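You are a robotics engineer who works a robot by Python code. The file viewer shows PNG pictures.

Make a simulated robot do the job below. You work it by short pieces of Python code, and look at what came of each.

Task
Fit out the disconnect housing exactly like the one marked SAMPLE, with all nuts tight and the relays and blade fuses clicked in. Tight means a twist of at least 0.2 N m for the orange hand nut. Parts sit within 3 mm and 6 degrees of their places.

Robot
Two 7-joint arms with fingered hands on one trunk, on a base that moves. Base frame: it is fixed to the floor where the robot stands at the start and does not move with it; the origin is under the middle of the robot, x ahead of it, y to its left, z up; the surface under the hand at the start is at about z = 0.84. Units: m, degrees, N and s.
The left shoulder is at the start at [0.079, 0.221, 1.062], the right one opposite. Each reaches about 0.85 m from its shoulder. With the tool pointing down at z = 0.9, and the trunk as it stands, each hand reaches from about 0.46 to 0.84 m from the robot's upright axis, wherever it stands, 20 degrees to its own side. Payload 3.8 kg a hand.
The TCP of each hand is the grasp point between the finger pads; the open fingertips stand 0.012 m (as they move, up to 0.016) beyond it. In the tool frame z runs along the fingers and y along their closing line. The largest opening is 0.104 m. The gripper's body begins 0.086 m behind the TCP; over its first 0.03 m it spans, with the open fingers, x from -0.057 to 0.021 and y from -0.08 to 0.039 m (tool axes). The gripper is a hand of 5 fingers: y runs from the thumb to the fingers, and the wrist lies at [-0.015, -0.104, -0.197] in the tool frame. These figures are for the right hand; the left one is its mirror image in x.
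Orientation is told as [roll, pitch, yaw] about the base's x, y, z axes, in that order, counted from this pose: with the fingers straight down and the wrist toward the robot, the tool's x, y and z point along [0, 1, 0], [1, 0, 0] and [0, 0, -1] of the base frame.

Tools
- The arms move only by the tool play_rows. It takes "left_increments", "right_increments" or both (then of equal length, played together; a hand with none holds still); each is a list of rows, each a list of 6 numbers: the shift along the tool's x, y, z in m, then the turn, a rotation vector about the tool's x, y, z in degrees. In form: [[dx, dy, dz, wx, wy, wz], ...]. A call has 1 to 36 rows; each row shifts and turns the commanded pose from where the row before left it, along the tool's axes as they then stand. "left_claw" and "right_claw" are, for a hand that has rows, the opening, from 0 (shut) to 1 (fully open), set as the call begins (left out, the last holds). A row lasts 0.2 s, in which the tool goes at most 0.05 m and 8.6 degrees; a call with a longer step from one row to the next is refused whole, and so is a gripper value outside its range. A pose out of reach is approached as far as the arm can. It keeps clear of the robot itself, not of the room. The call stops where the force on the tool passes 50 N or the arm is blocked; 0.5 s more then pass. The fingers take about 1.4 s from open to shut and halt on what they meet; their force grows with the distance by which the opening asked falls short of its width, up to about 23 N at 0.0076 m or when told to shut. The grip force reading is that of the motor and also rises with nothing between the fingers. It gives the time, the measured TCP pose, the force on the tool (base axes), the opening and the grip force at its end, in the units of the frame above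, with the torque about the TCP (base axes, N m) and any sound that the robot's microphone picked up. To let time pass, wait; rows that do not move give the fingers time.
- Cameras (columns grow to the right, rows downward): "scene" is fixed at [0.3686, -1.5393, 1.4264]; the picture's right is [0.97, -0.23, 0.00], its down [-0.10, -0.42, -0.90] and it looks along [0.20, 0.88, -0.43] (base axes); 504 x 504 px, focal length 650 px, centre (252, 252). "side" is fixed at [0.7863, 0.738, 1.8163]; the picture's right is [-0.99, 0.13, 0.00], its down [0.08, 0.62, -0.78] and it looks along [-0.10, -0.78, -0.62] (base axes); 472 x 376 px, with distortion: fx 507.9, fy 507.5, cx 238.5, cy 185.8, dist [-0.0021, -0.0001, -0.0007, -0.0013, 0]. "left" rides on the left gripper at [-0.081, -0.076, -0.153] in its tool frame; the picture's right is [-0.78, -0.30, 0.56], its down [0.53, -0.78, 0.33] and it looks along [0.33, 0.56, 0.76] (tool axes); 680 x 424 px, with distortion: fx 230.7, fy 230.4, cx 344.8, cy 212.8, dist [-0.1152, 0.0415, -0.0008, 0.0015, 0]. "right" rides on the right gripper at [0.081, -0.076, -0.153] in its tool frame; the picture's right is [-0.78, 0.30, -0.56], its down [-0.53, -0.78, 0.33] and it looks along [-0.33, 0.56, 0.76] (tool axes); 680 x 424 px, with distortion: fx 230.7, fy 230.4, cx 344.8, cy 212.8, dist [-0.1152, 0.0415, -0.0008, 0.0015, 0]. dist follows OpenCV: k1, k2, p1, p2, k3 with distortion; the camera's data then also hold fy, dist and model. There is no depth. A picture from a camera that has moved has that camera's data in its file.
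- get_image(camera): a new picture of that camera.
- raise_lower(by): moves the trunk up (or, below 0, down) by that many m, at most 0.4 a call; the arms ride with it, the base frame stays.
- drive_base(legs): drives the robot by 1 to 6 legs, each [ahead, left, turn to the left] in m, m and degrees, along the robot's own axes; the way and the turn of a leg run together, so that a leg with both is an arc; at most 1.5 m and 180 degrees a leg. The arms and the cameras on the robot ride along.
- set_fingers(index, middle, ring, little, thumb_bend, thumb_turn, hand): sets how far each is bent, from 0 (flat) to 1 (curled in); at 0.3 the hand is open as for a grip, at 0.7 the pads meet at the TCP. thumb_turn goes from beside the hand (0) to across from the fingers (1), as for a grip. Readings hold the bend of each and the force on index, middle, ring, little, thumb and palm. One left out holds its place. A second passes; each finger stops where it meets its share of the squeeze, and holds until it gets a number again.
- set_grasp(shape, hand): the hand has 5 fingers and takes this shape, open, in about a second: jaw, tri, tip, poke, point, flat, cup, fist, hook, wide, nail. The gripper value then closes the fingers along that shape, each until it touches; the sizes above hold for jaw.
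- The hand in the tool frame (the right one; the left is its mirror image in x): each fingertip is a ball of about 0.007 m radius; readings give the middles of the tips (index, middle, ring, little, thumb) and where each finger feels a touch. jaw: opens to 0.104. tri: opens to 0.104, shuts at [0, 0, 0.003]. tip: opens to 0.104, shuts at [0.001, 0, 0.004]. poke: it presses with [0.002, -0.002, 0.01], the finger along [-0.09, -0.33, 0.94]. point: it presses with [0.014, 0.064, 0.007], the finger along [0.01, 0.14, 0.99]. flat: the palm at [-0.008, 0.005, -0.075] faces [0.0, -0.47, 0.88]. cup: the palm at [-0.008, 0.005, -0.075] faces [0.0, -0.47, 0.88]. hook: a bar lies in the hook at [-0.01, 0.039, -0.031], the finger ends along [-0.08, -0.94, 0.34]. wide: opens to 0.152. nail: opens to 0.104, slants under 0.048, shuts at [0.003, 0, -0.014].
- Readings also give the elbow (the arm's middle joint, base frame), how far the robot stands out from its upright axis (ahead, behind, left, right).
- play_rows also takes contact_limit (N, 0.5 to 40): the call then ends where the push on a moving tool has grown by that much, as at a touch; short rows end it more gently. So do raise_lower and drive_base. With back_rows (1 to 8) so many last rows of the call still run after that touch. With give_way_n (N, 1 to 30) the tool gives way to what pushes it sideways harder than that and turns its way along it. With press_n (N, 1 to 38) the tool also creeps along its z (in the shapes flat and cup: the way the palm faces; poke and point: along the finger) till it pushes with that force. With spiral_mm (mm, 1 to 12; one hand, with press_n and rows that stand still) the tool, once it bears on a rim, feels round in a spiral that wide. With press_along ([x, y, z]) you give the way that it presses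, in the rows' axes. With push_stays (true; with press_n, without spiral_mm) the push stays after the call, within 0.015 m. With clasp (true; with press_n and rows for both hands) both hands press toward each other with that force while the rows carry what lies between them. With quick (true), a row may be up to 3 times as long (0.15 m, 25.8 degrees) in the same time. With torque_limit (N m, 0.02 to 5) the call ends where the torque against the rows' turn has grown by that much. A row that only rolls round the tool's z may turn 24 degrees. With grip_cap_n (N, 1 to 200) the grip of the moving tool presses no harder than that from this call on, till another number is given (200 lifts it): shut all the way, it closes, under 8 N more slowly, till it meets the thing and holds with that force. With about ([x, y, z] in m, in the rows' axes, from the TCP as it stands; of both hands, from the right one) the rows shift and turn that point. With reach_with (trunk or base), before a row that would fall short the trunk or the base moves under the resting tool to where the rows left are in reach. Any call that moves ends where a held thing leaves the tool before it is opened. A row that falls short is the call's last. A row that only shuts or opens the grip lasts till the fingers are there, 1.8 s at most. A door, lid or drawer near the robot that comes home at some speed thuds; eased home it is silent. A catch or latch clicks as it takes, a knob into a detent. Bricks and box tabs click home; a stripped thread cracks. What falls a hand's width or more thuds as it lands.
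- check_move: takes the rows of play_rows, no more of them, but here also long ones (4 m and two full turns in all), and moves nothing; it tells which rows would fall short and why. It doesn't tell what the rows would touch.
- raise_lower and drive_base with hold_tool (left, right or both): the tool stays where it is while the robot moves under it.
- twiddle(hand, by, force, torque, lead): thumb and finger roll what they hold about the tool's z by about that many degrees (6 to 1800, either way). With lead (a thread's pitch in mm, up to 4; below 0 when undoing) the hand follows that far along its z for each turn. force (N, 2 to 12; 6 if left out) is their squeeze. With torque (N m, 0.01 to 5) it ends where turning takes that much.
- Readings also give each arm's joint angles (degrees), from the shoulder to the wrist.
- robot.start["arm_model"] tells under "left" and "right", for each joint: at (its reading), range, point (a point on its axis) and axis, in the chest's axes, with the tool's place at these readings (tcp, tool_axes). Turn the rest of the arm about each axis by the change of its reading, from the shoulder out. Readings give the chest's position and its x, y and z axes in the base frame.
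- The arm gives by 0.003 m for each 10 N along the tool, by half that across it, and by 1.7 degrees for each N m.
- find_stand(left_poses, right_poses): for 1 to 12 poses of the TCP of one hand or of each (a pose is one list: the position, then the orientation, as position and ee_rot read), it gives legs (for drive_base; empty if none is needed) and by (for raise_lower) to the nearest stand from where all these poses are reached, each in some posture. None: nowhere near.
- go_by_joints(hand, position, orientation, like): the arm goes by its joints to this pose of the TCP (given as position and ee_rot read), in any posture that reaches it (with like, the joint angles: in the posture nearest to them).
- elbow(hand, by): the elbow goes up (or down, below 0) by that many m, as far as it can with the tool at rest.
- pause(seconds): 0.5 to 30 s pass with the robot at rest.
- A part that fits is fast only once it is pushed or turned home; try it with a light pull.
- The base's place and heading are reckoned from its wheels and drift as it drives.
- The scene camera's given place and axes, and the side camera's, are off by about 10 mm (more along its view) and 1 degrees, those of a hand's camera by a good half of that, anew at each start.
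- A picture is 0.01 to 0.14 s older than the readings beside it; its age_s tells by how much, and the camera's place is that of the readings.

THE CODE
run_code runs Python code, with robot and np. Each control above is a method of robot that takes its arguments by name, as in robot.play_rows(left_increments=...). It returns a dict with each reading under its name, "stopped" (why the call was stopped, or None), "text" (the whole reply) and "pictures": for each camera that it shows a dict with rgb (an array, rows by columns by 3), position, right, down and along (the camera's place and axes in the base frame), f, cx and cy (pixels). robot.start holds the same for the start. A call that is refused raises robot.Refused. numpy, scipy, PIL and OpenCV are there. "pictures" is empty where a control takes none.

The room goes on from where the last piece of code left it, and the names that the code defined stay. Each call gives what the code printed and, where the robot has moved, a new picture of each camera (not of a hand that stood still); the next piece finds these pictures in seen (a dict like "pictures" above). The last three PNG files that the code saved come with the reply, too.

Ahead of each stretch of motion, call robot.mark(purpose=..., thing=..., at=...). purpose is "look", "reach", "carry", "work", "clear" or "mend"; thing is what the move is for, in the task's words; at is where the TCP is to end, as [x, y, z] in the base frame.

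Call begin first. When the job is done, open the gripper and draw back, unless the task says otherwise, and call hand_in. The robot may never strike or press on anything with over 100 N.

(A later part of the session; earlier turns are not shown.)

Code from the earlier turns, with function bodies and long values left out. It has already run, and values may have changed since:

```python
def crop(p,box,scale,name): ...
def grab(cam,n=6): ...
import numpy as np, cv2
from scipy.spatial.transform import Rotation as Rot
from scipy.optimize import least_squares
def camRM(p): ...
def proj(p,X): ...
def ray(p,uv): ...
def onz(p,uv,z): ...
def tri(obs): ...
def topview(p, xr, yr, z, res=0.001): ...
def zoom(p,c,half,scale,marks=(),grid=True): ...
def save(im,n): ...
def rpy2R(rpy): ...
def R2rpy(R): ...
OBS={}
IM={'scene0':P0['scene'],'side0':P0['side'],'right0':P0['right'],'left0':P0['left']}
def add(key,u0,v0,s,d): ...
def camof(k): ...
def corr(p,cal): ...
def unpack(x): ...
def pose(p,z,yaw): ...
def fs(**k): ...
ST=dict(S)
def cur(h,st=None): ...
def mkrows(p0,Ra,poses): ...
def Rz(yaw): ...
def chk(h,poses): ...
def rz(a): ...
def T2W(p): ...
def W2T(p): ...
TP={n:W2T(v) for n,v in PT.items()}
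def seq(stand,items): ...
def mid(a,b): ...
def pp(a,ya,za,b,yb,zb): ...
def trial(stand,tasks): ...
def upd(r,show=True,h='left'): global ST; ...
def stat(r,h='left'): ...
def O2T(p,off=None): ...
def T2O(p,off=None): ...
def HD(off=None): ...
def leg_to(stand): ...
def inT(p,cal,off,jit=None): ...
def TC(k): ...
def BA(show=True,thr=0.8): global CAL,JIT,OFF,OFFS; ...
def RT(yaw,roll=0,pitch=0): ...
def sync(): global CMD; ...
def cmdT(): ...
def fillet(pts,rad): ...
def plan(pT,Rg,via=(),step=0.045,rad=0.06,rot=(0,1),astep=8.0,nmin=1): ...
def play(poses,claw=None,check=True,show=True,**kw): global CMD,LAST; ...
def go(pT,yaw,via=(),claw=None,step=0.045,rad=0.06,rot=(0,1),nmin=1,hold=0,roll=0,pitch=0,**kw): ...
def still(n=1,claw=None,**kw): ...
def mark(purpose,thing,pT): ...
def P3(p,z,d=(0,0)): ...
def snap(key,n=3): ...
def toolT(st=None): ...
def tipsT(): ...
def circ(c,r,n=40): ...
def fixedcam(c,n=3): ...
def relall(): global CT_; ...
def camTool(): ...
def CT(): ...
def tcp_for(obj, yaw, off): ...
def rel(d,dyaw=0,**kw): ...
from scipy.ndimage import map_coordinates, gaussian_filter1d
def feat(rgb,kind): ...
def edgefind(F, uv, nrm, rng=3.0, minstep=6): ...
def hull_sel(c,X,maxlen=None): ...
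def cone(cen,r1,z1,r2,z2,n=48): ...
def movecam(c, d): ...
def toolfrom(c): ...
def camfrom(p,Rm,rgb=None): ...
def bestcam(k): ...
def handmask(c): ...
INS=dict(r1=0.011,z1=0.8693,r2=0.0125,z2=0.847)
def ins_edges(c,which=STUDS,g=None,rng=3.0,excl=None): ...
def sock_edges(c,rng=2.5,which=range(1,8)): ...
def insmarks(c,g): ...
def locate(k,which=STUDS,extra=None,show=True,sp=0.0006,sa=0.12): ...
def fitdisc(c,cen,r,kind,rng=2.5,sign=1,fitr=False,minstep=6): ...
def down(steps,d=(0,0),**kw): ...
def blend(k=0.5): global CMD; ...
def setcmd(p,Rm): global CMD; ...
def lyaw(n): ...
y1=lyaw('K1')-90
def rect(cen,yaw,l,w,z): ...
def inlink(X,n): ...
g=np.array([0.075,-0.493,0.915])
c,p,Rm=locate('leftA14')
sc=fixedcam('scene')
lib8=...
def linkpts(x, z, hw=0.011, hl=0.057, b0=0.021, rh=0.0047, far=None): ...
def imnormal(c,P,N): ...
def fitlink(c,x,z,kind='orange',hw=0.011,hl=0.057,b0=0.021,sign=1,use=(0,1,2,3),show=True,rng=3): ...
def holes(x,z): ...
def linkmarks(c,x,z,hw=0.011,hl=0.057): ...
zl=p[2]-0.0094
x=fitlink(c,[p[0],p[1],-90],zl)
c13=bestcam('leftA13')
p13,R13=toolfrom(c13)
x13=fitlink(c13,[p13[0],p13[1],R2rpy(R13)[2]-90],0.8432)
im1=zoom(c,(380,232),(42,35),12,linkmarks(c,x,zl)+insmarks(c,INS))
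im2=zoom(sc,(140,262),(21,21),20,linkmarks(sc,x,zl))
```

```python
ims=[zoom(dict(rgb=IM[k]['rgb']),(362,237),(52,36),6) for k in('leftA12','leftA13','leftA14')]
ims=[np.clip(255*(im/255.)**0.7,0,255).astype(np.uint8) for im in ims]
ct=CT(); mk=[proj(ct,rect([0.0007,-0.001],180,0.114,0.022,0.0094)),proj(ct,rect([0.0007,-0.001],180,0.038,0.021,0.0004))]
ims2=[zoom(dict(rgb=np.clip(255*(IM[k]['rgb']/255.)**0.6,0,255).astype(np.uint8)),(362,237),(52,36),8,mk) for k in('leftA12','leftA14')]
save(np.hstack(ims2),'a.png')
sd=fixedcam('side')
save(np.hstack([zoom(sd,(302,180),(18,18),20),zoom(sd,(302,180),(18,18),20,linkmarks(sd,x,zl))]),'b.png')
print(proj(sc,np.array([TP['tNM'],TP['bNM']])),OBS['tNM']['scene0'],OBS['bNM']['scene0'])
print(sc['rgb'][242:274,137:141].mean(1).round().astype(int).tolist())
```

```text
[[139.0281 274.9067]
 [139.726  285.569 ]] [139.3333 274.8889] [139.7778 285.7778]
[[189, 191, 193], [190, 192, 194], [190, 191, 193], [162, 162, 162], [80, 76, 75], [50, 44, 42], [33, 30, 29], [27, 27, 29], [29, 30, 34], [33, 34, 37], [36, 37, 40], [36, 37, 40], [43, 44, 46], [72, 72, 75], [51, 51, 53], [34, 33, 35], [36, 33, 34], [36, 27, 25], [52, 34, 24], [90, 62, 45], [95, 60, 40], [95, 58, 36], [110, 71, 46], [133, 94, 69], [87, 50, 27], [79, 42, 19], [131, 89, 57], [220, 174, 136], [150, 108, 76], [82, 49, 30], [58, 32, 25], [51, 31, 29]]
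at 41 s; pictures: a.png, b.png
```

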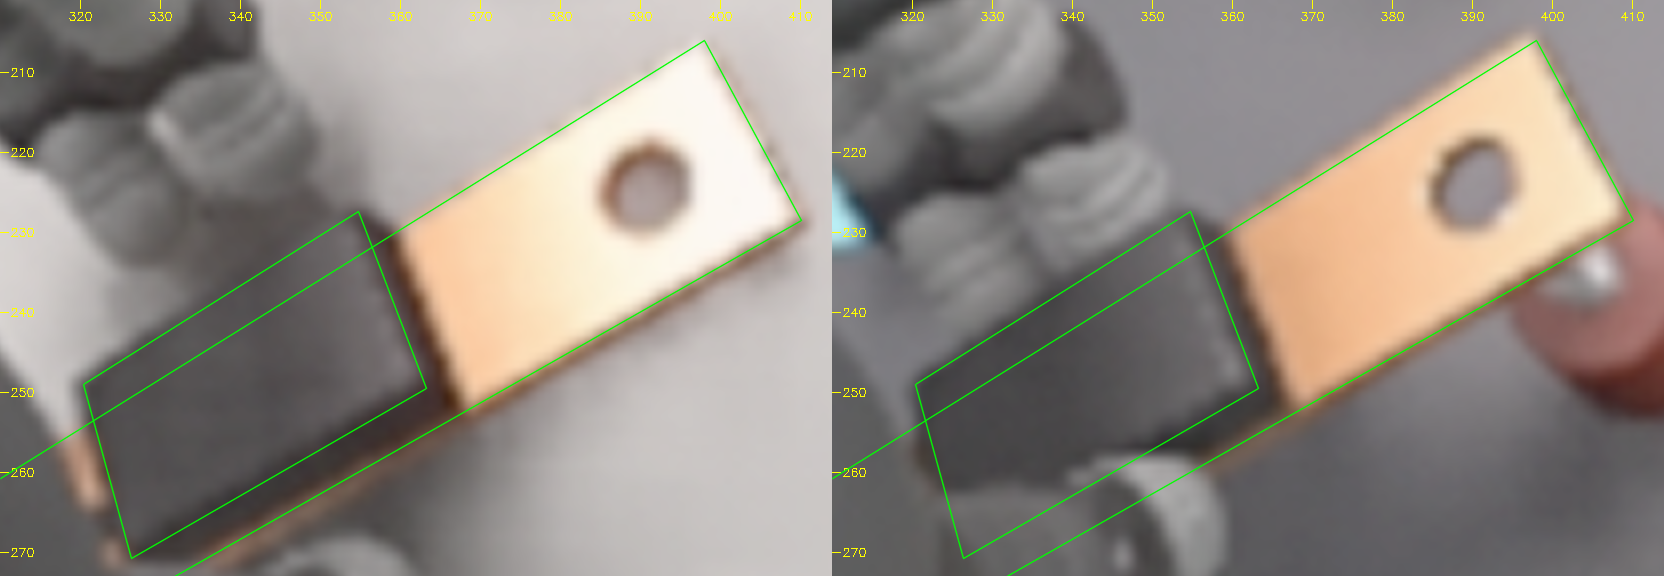

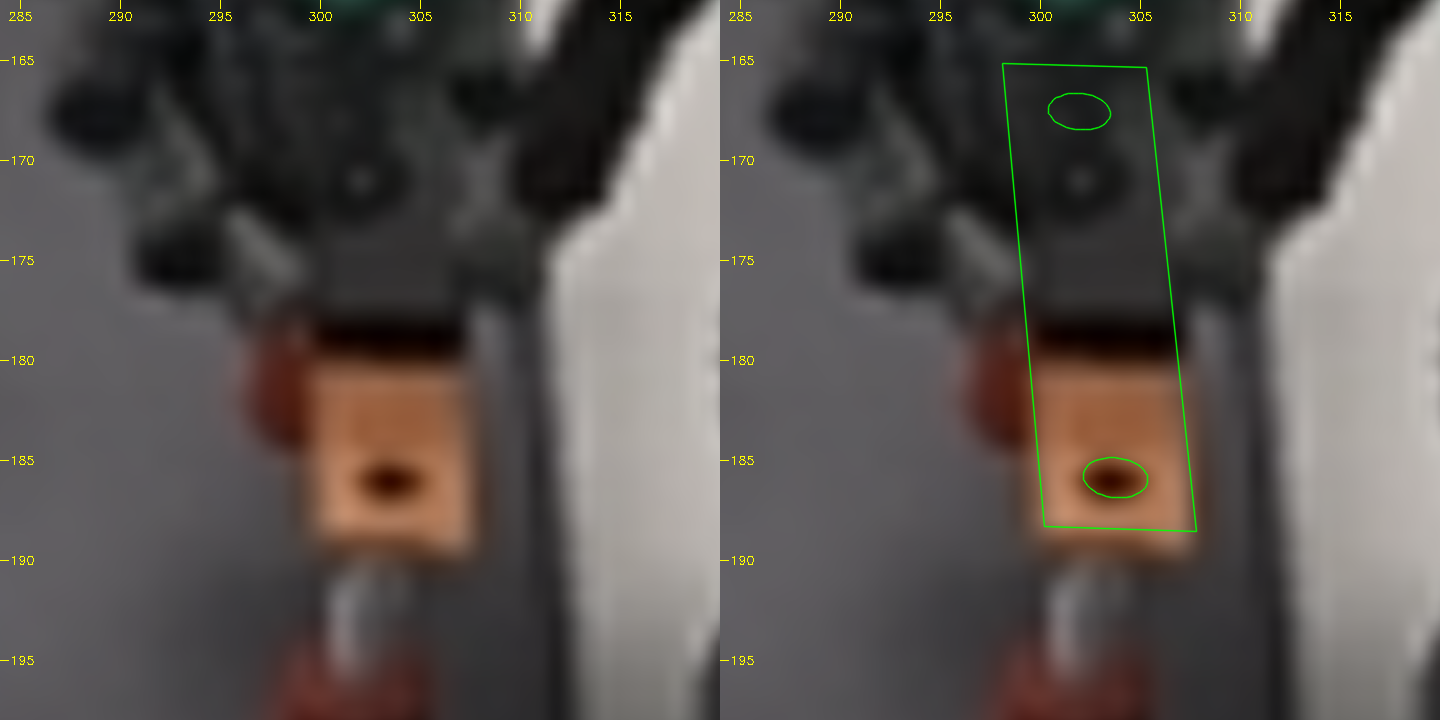

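```python
def linkX(y,q):
    # y: u,v,z,heading,tilt(visible end up +) ; q in link frame
    Rm_=rz(y[3])@Rot.from_euler('y',-y[4],degrees=True).as_matrix()
    return np.asarray(q,float)@Rm_.T+y[:3]
def fit5(obs,y0,ztilt=(0.002,4)):
    def res(y): return np.concatenate([(proj(cc,linkX(y,q))-uv)/np.array(s) for cc,q,uv,s in obs]+[[(y[2]-y0[2])/ztilt[0],y[4]/ztilt[1]]])
    s=least_squares(res,y0,x_scale=[1e-3,1e-3,1e-3,1,1]); print('fit5',s.x.round(4),'res',s.fun.round(1),'sd',np.sqrt(np.diag(np.linalg.inv(s.jac.T@s.jac))).round(4))
    print(' holes',linkX(s.x,[[0.045,0,0],[-0.045,0,0]]).round(4).tolist()); return s.x
obs=[(c,(0.045,0,0),(390.0,223.9),0.25),(c,(0.019,0,0),(364.0,241.3),0.4),
 (sc,(0.057,0,-0.0015),(136.45,269.2),(0.3,0.6)),(sc,(-0.057,0,0),(142.3,245.5),(0.3,0.6)),(sc,(0.019,0,0),(138.3,260.3),(0.6,0.6)),
 (sd,(-0.045,0,0),(303.5,186.1),0.3)]
y=fit5(obs,np.array([x[0],x[1],zl,-90,0]))
```

```text
fit5 [  0.0725  -0.4946   0.9073 -89.6168   3.6068] res [ 0.   0.6  0.  -1.2  0.1 -0.1  0.1 -0.   0.3 -0.   1.   0.3  0.4  0.9] sd [0.0003 0.0002 0.0005 0.3208 0.6233]
 holes [[0.0728, -0.5395, 0.9101], [0.0722, -0.4497, 0.9044]]
at 41 s; pictures: none, as the robot has not moved
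```

```python
def linkR(y): return rz(y[3])@Rot.from_euler('y',-y[4],degrees=True).as_matrix()
def goR(pT,RmT,via=(),claw=None,step=0.045,rad=0.06,rot=(0,1),nmin=1,hold=0,**kw):
    ps=plan(pT,rz(HD())@RmT,via,step,rad,rot,nmin=nmin); return play(ps+[ps[-1]]*hold,claw,**kw)
def place_pose(y,p,Rm,cen,zt,head=-90):
    dR=rz(head)@linkR(y).T
    return np.array([cen[0],cen[1],zt])+dR@(p-y[:3]),dR@Rm
setcmd(p,Rm)
pg,Rg=place_pose(y,p,Rm,(0.075,-0.493),0.8965); print(pg,R2rpy(Rg))
inhand=(Rm.T@(y[:3]-p),Rm.T@linkR(y))
r=goR(pg,Rg,step=0.004,hold=1)
c=snap('leftA15'); c,p,Rm=locate('leftA15',which=['NM','FM','FR'])
def ypred(p,Rm):
    o=p+Rm@inhand[0]; ax=Rm@inhand[1][:,0]; return np.r_[o,np.degrees(np.arctan2(ax[1],ax[0])),np.degrees(np.arcsin(ax[2]))]
y=ypred(p,Rm); print(y,linkX(y,[[0.045,0,0],[-0.045,0,0]]))
def lm5(cc,y,hw=0.011,hl=0.057): return [proj(cc,linkX(y,circ([s,0,0],0.0047))) for s in(0.045,-0.045)]+[proj(cc,linkX(y,rect([0,0],0,2*hl,2*hw,0)))]
sc=fixedcam('scene'); sd=fixedcam('side')
save(np.hstack([zoom(c,(388,226),(24,24),14,lm5(c,y)+[proj(c,circ(TP['tNM'],0.004))]),zoom(sc,(141,266),(14,21),16,lm5(sc,y)),zoom(sd,(303,185),(12,14),24,lm5(sd,y))]),'a.png')
```

```text
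[ 0.077  -0.4937  0.905 ] [ 3.2318  0.0667 -0.2205]
t 42.5 stop: None | T [ 0.0788 -0.4941  0.9055] rpy [ 3.5  0.  -0.3] F [ 0.3 -1.  -0.1] M [ 0.    0.03 -0.04] w 0.016 g 12.2 ff [5.2, 6.2, 0.1, 0.0, 11.7, 0.0]
    {'left_touch': [[-0.0087, 0.0103, 0.0039], [0.009, 0.0099, 0.0052], None, None, [-0.0002, -0.0129, 0.0029]], "left joints allow a turn about the tool's z of": [240.0, -110.0]}
    meas-cmd mm [ 1.8 -0.3  0.5] deg [ 0.25 -0.11 -0.12] elbow z 1.0749 q [106, 32, -85, 116, 58, -105, 96]
locate leftA15 d mm [ 0.04  1.04 -0.05] deg [ 0.01  0.01 -0.01] tool [ 0.0777 -0.4931  0.9053] [ 3.53  0.08 -0.37] [('NM', 35), ('FM', 38), ('FR', 37)] med 0.2
[  0.0757  -0.4923   0.8968 -90.1547  -0.302 ] [[ 0.0756 -0.5373  0.8966]
 [ 0.0759 -0.4473  0.897 ]]
at 42 s; pictures: scene, left, side, a.png
```

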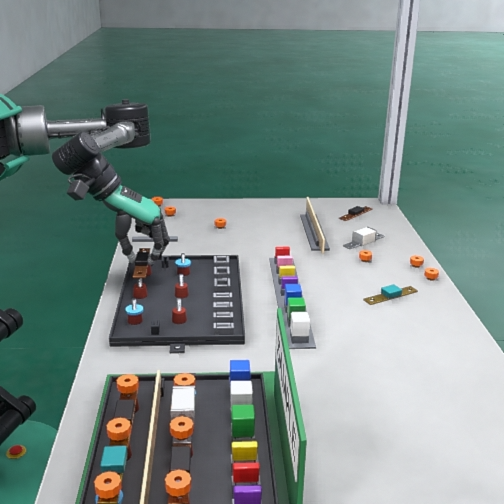

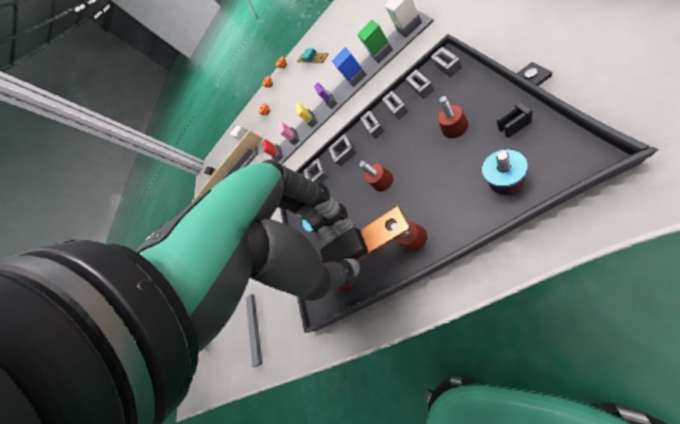

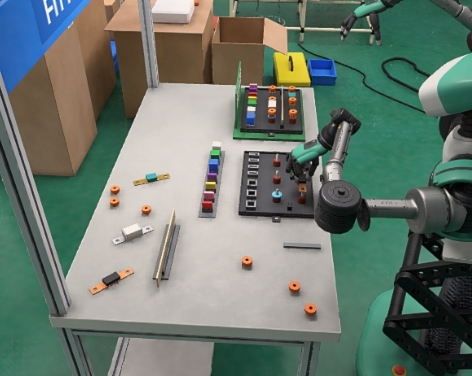

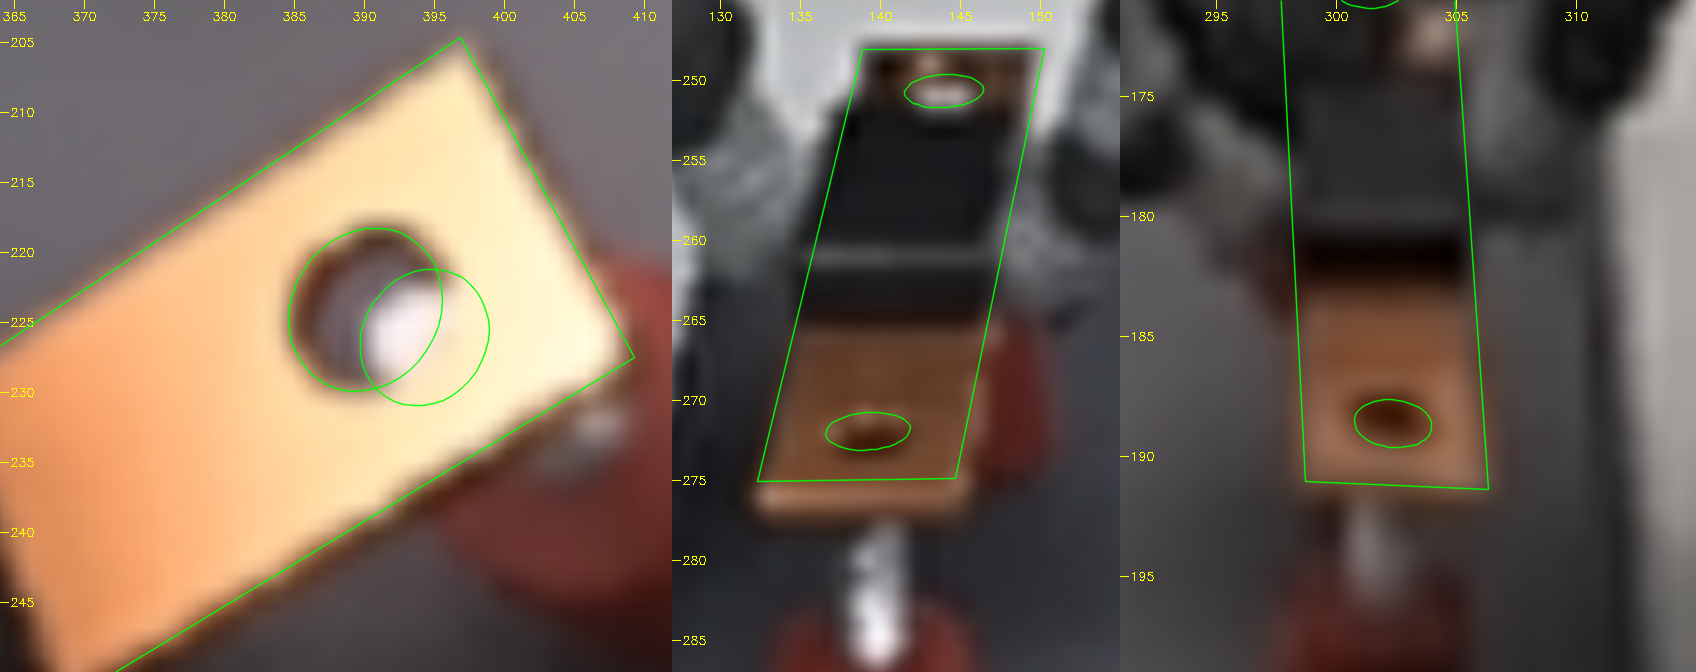

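```python
setcmd(p,Rm)
d=np.array([0.075,-0.493])-y[:2]
r=down([1.2,1,1,1,1,1,2,3,4,4,2.5,1.2,0.8,0.6],d=d,contact_limit=3)
```

```text
t 45.8 stop: stopped in row 14 (left hand): the force on the tool changed by as much as was asked; the commanded pose now lies on the row's line, as far along as the tool got | T [ 0.0763 -0.4948  0.8832] rpy [ 3.5  0.1 -0.3] F [ 0.1 -0.1  0.1] M [ 0.01 -0.01  0.  ] w 0.016 g 12.0 ff [5.9, 6.2, 0.1, 0.0, 11.8, 0.0]
    {'left_touch': [[-0.0088, 0.0096, 0.0036], [0.0088, 0.0097, 0.0046], None, None, [0.0005, -0.0132, 0.0029]], "left joints allow a turn about the tool's z of": [240.0, -90.0], 'stopped in row 14 (left hand)': "the force on the tool changed by as much as was asked; the commanded pose now lies on the row's line, as far along as the tool got"}
    meas-cmd mm [-0.7 -1.   2.2] deg [-0.03  0.02  0.03] elbow z 1.063 q [104, 32, -86, 116, 55, -104, 97]
at 46 s; pictures: scene, left, side
```

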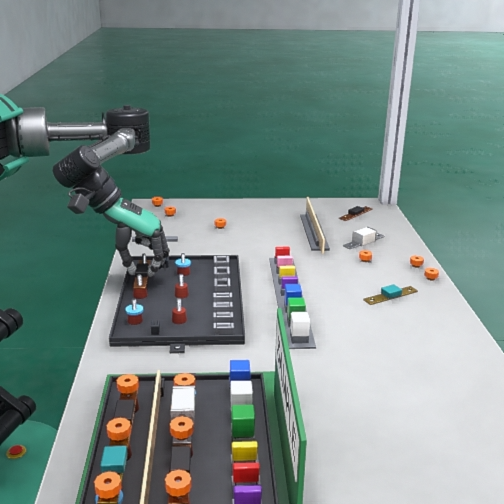

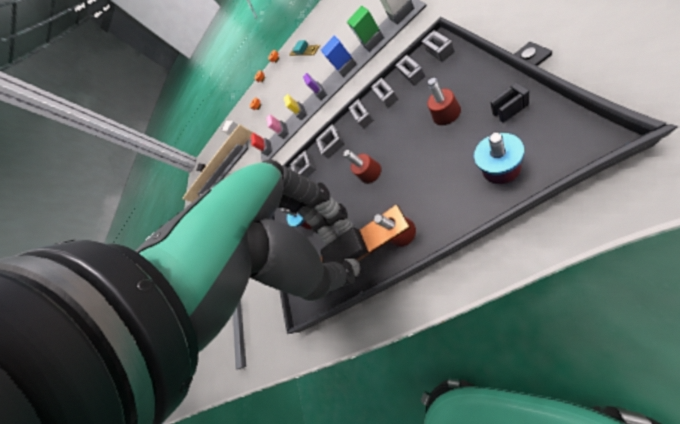

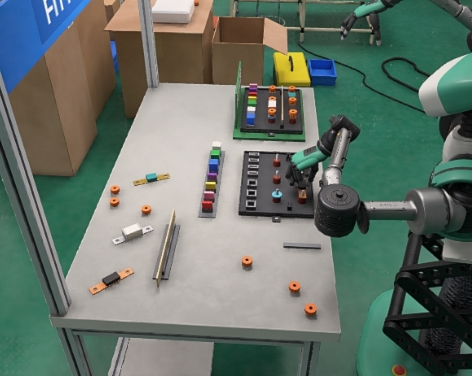

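```python
p=cmdT()[0]
mark('clear','black link',P3(p,0.93))
r=still(2,claw=0.36,show=False)
r=go([0.10,-0.44,0.95],-8,via=[P3(p,0.945)],rad=0.04,step=0.035,rot=(0.3,1))
g=P3(TP['n1'],0.872)
mark('reach','hand nut',P3(g,0.8545))
r=upd(robot.set_grasp(shape='tip',hand='left')); print(ST['left_fingertips'],ST['left_bend'])
c=snap('leftA16'); c,p,Rm=locate('leftA16',which=['NR','FM','FR']); setcmd(p,Rm)
save(zoom(c,(420,230),(100,80),6),'b.png')
r=go(g,-45,via=[[0.14,-0.25,0.95],P3(g,0.93)],rad=0.08,step=0.045,rot=(0.0,0.7),hold=1,claw=0.42); print(ST['left_fingertips'])
c=snap('leftA17'); c=bestcam('leftA17')
save(zoom(c,(355,250),(44,44),9,[proj(c,circ(TP['n1'],r)) for r in(0.0036,0.0135)]+[proj(CT(),t) for t in np.array(ST['left_fingertips'])[[0,4]]]),'a.png')
```

```text
t 49.3 stop: None | T [ 0.0999 -0.4405  0.9498] rpy [ 0.  -0.2 -8.2] F [0.1 0.3 0.4] M [-0.01  0.01 -0.01] w 0.0367 g 0.1 ff [0.1, 0.0, 0.0, 0.1, 0.0, 0.0]
    {"left joints allow a turn about the tool's z of": [230.0, -120.0]}
    meas-cmd mm [-0.1 -0.5 -0.2] deg [-0.06 -0.19 -0.24] elbow z 1.0905 q [111, 48, -81, 123, 64, -96, 83]
t 50.2 stop: None | T [ 0.0998 -0.4406  0.9499] rpy [ 0.  -0.2 -8.1] F [-0.7 -0.1 -0.1] M [-0.02  0.03  0.01] w 0.0993 g 0.0 ff [0.0, 0.0, 0.1, 0.0, 0.0, 0.0]
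[[-0.0034, 0.0576, 0.0023], [0.0106, -0.0048, -0.0428], [0.0248, -0.006, -0.0558], [0.0349, -0.0083, -0.0621], [0.0004, -0.0589, 0.0019]] [0.31, 0.91, 0.95, 0.96, 0.33, 1.0]
locate leftA16 d mm [ 0.01 -0.06  0.19] deg [-0.04  0.01  0.05] tool [ 0.0993 -0.4409  0.9491] [-0.   -0.19 -8.12] [('NR', 12), ('FM', 29), ('FR', 37)] med 0.15
t 53.3 stop: None | T [ 0.0693 -0.0487  0.8719] rpy [ -0.1   0.  -45.2] F [-0.2 -0.3  0.3] M [0.01 0.02 0.01] w 0.043 g 0.1 ff [0.0, 0.1, 0.0, 0.0, 0.0, 0.1]
    {"left joints allow a turn about the tool's z of": [100.0, -130.0]}
    meas-cmd mm [ 0.1  1.4 -0.1] deg [-0.06  0.08 -0.24] elbow z 1.0456 q [110, 126, -92, 120, 109, -63, -35]
[[-0.0005, 0.0274, 0.0042], [0.0094, -0.0042, -0.0469], [0.0246, -0.0073, -0.0543], [0.0353, -0.008, -0.0623], [0.0001, -0.0302, 0.0029]]
at 53 s; pictures: scene, left, side, b.png, a.png
```

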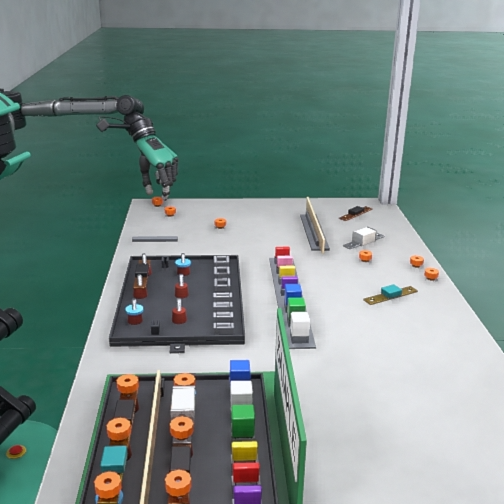

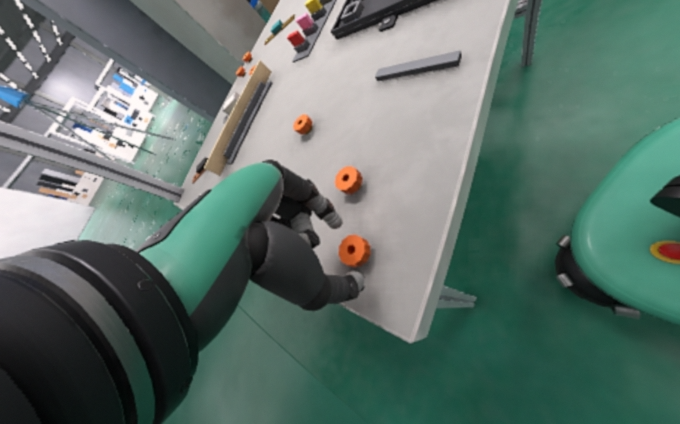

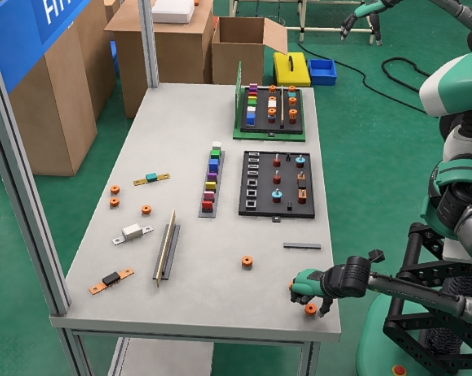

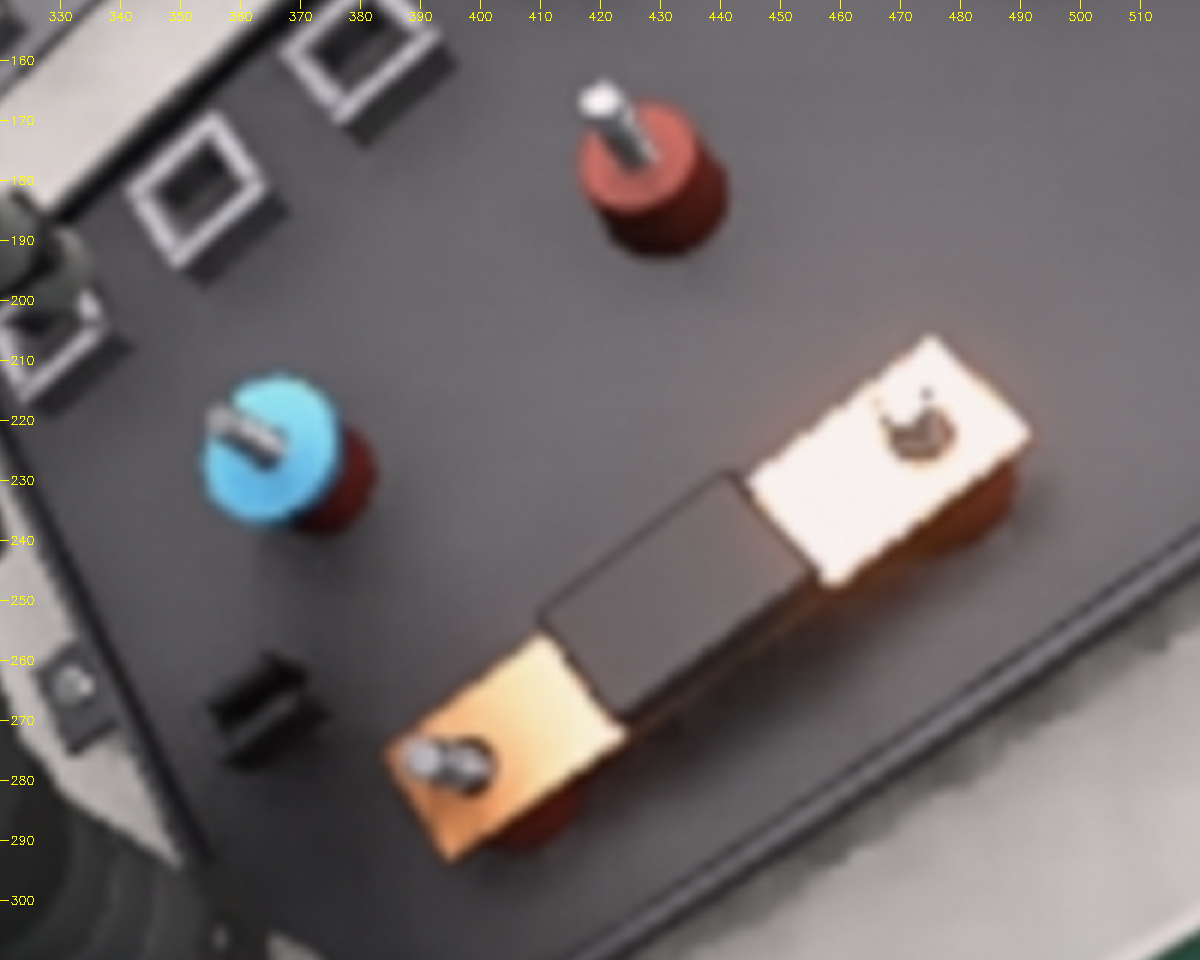

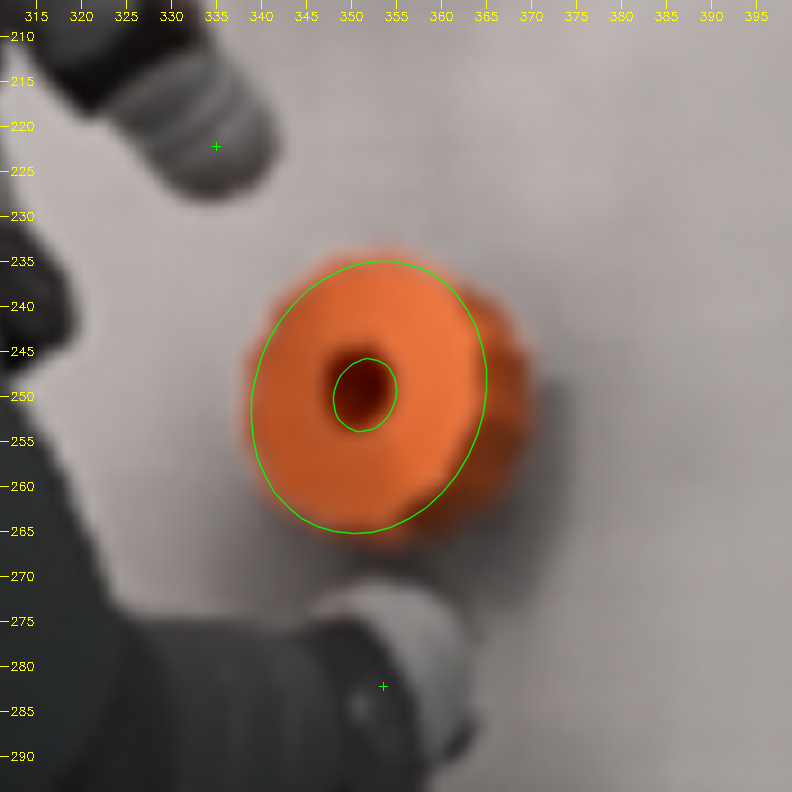

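```python
def nuthole(c,uv0,win=7):
    Rr=c['rgb'][...,0].astype(float); uv=np.array(uv0,float)
    for it in range(4):
        U,V=np.meshgrid(np.arange(-win,win+0.01,0.25),np.arange(-win,win+0.01,0.25)); 
        v=map_coordinates(Rr,[uv[1]+V,uv[0]+U],order=1); rr=np.hypot(U,V)
        ring=(rr>win-1)&(rr<=win); A=np.c_[np.ones(ring.sum()),U[ring],V[ring]]; k=np.linalg.lstsq(A,v[ring],rcond=None)[0]
        nv=v/(k[0]+k[1]*U+k[2]*V); lo=nv[rr<win-2].min(); w=np.clip((0.5*(1+lo)+0.12*(1-lo)-nv)/(0.24*(1-lo)),0,1)*(rr<win-0.5)
        uv=uv+[(w*U).sum()/w.sum(),(w*V).sum()/w.sum()]
    return uv
p,Rm=toolfrom(c); setcmd(p,Rm)
uv=nuthole(c,proj(c,TP['n1'])); n=onz(c,uv,0.8564); print(uv,n)
g=P3(tcp_for(n,-45,(0.0,-0.001)),0.8548)
r=go(g,-45,via=[P3(g,0.864)],step=0.007,rad=0.005,hold=0)
r=still(4,claw=0.0,grip_cap_n=8); print(ST['left_fingertips'])
c=snap('leftA18'); uv=nuthole(c,(340,249)); print(uv,onz(CT(),uv,-0.0015))
save(zoom(c,(345,250),(34,34),9,[uv]+[proj(CT(),t) for t in np.array(ST['left_fingertips'])[[0,4]]]),'a.png')
```

```text
[350.8401 248.9406] [ 0.0701 -0.0507  0.8564]
t 54.2 stop: None | T [ 0.071  -0.0508  0.855 ] rpy [ -0.2  -0.1 -44.7] F [-0.6 -0.7  0.5] M [ 0.01 -0.02  0.  ] w 0.043 g 0.0 ff [0.0, 0.0, 0.0, 0.0, 0.0, 0.1]
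    {"left joints allow a turn about the tool's z of": [110.0, -130.0]}
    meas-cmd mm [0.1 0.7 0.2] deg [-0.2   0.11  0.25] elbow z 1.047 q [109, 125, -95, 121, 107, -60, -35]
t 56.5 stop: None | T [ 0.0712 -0.0507  0.8555] rpy [  0.   -0.1 -44.6] F [-0.5 -0.6 -0.1] M [ 0.03 -0.    0.01] w 0.0231 g 7.9 ff [6.4, 0.0, 0.0, 0.1, 6.3, 0.0]
    {'left_mean force': [-0.01, -0.02, 0.07], 'left_touch': [[-0.0002, 0.0137, 0.0037], None, None, None, [0.0005, -0.0123, 0.0033]], 'right_mean force': [0.13, -0.01, -0.04], "left joints allow a turn about the tool's z of": [110.0, -130.0]}
    meas-cmd mm [0.3 0.7 0.7] deg [-0.08 -0.06  0.36] elbow z 1.047 q [109, 125, -95, 121, 107, -60, -35]
[[0.0, 0.0182, 0.0036], [0.0094, -0.0038, -0.0572], [0.025, -0.007, -0.0645], [0.0362, -0.0081, -0.0687], [0.0002, -0.0184, 0.0024]]
[338.5812 245.7352] [ 0.0003  0.0017 -0.0015]
at 57 s; pictures: scene, left, side, a.png
```

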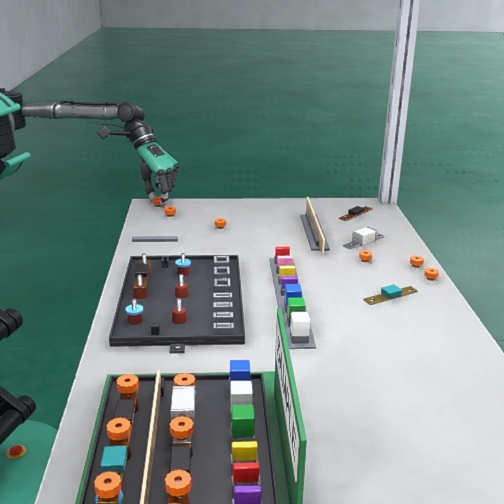

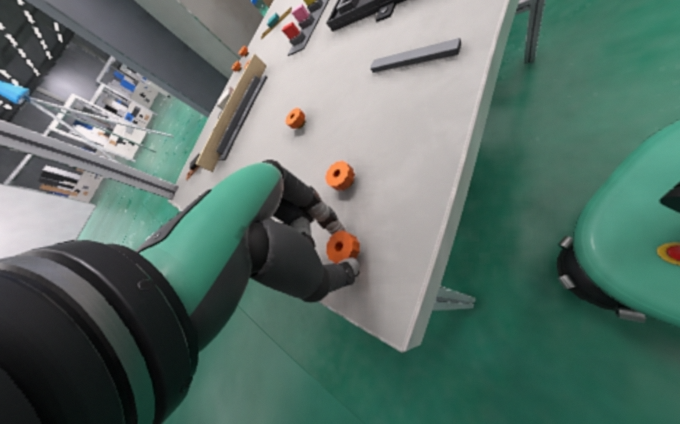

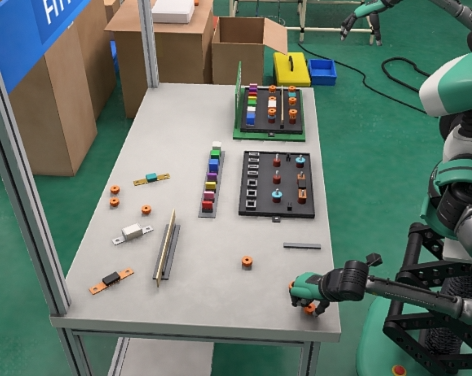

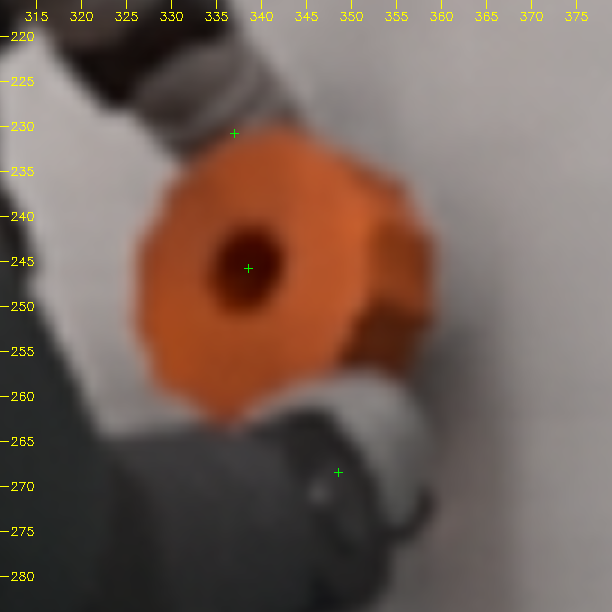

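```python
p=cmdT()[0]
g=P3(tcp_for(TP['tNL'],-15,(0.0003,0.001)),0.914)
mark('carry','hand nut',P3(g,0.905))
r=go(g,-15,via=[P3(p,0.93),[0.13,-0.25,0.945],P3(g,0.94)],rad=0.05,step=0.04,rot=(0.4,0.9),hold=1)
c=snap('leftA19'); c,p,Rm=locate('leftA19',which=['NR','FM','FR','FL','NM'])
uv=nuthole(c,(339,246)); n=onz(c,uv,p[2]+0.0013); print(uv,n)
def nutmarks(c,n): return [proj(c,circ(n,0.0135)),proj(c,circ(n-[0,0,0.010],0.0135)),proj(c,circ(n-[0,0,0.0163],0.009))]
sc=fixedcam('scene')
save(np.hstack([zoom(c,(352,250),(36,28),12,nutmarks(c,n)+[uv,proj(c,circ(P3(TP['tNL'],0.8723),0.0047))]),zoom(sc,(143,248),(18,21),16,nutmarks(sc,n)+[proj(sc,n)]),zoom(sc,(143,248),(14,21),16)]),'a.png')
```

```text
t 58.5 stop: stopped in row 8 (left hand): the held thing left the tool; the commanded pose is now the measured one | T [ 0.1178 -0.215   0.9448] rpy [  0.2   0.2 -40.4] F [-0.3  0.4 -0.1] M [-0.03 -0.05  0.01] w 0.006 g 0.0 ff [0.0, 0.0, 0.0, 0.0, 0.0, 0.0]
    {"left joints allow a turn about the tool's z of": [180.0, -80.0], 'stopped in row 8 (left hand)': 'the held thing left the tool; the commanded pose is now the measured one'}
    meas-cmd mm [ 43.9 233.1  30.8] deg [  0.28   0.04 -25.45] elbow z 1.069 q [102, 99, -73, 127, 94, -66, 9]
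locate leftA19 d mm [-0.33 -0.16 -0.15] deg [ 0.05 -0.02 -0.12] tool [ 0.1174 -0.2146  0.9439] [  0.23   0.22 -40.54] [('FM', 33), ('FL', 14), ('NM', 8)] med 0.26
[341.1186 241.461 ] [ 0.1184 -0.2195  0.9452]
at 59 s; pictures: scene, left, side, a.png
```

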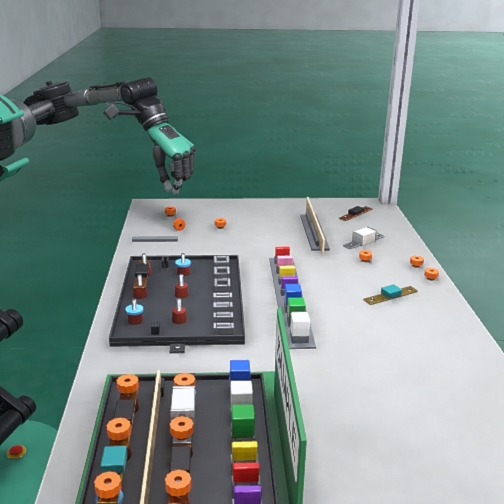

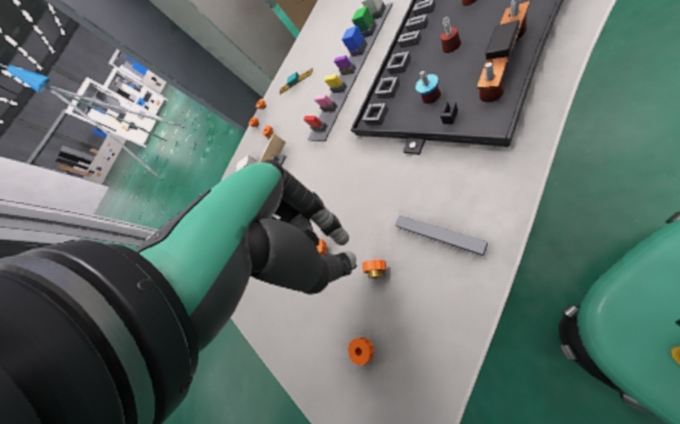

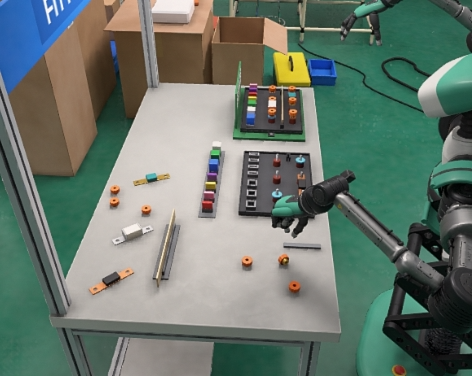

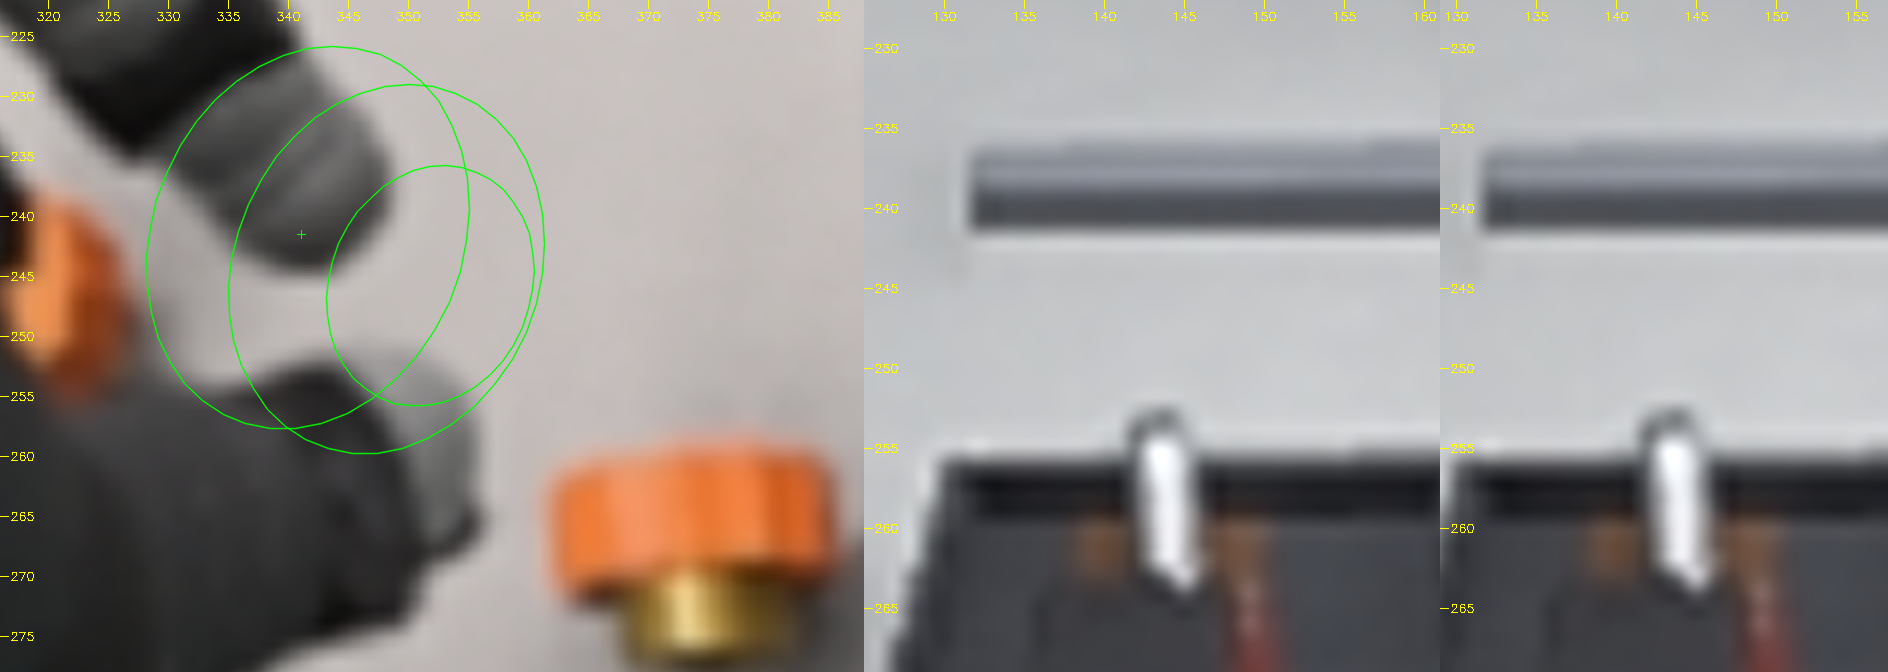

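```python
print(LAST['text'][:900])
c=snap('leftA20'); c=movecam(bestcam('leftA20'),np.zeros(6)); sc=fixedcam('scene'); sd=fixedcam('side')
save(np.hstack([zoom(c,(374,268),(22,22),14),zoom(sc,(179,224),(14,14),22),zoom(sd,(283,260),(11,11),28)]),'a.png')
print(np.abs(IM['leftA20']['rgb'].astype(float)/IM['leftA20']['rgb'].mean()-IM['leftA19']['rgb']/IM['leftA19']['rgb'].mean())[250:290,355:395].max())
```

```text
t: 58.5
left_position: [0.5332, -0.1515, 0.9448]
left_ee_rot: [0.2, 0.2, -50.6]
left_ft_force: [-0.2, 0.4, -0.1]
left_ft_torque: [-0.04, -0.04, 0.01]
left_width: 0.006
left_gripper_force: 0.0
left_shape: tip
left_bend: [0.66, 0.93, 0.95, 0.96, 0.67, 1.0]
left_finger forces: [0.0, 0.0, 0.0, 0.0, 0.0, 0.0]
left_fingertips: [[-0.0014, 0.0109, 0.0046], [0.0091, -0.0037, -0.0487], [0.025, -0.007, -0.0563], [0.0351, -0.0083, -0.0622], [0.0006, -0.0108, 0.0023]]
left_joint angles: [102.2, 99.0, -72.6, 126.7, 94.1, -65.8, 8.7]
left_elbow: [0.2893, 0.195, 1.069]
right_position: [0.1931, -0.7726, 1.1737]
right_ee_rot: [-0.1, -0.2, -29.9]
right_ft_force: [0.3, 0.3, -0.6]
right_ft_torque: [-0.07, -0.03, 0.01]
right_width: 0.1037
right_gripper_force: 0.1
right_shape: jaw
right_bend: [0.3, 0.3, 0.3, 0.3, 0.3, 0.97]
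right_finger forces: [0.1, 0.0, 0.1, 0.0, 0.0, 0.0]
right_fingertips: [[0.0062, 0.0587,
0.02514124680127683
at 59 s; pictures: a.png
```

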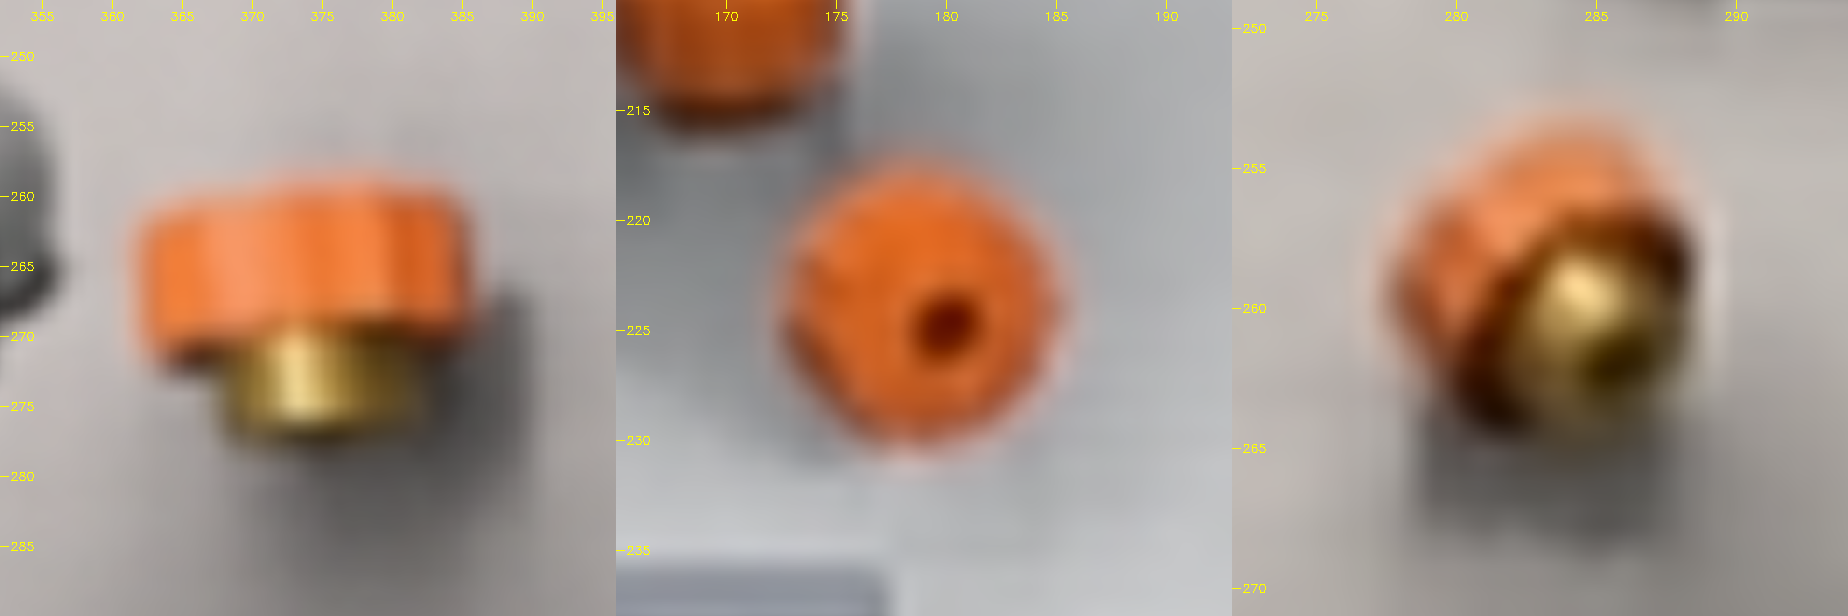

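```python
zc=0.8403+0.013
top_s=onz(sc,np.array([180.05,224.8]),zc); bot_s=onz(sd,np.array([285.6,262.0]),zc)
print(top_s,bot_s,onz(c,np.array([373.7,260.3]),zc),onz(c,np.array([374.8,276.5]),zc))
def nutside(x):
    a=rz(x[2])@[1,0,0]; b=np.cross([0,0,1],a); t=np.linspace(0,2*np.pi,40,endpoint=False)
    ring=lambda s,r: P3(x,zc)-a*s+r*(np.outer(np.cos(t),b)+np.outer(np.sin(t),[0,0,1]))
    return [ring(0,0.0135),ring(0.0105,0.0135),ring(0.0165,0.008),ring(0.0105,0.008)]
def res(x):
    a=rz(x[2])@[1,0,0]; T=P3(x,zc); b=np.cross([0,0,1],a)
    e=proj(c,np.array([T+0.0135*b,T-0.0135*b])); dd=e[1]-e[0]
    return np.r_[(proj(sc,T)-[180.05,224.8])/0.4,(proj(sd,T-a*0.0165)-[285.6,262.0])/0.5,(proj(c,T-a*0.005)-[373.9,265.6])/0.5,(np.degrees(np.arctan(dd[1]/dd[0]))+5.0)/2]
xn=least_squares(res,[top_s[0],top_s[1],-63],x_scale=[1e-3,1e-3,1]).x; print(xn,res(xn))
save(np.hstack([zoom(cc,uv,(h,h),s,[proj(cc,r_) for r_ in nutside(xn)]) for cc,uv,h,s in((c,(374,268),22,14),(sc,(179,224),14,22),(sd,(283,260),11,28))]),'a.png')
```

```text
[ 0.1339 -0.2146  0.8533] [ 0.1251 -0.1945  0.8533] [ 0.1341 -0.2124  0.8533] [ 0.1245 -0.1961  0.8533]
[  0.1334  -0.2113 -62.8476] [-0.4329 -1.3903 -0.5976 -1.224  -0.0074  0.0866 -0.0723]
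at 59 s; pictures: a.png
```

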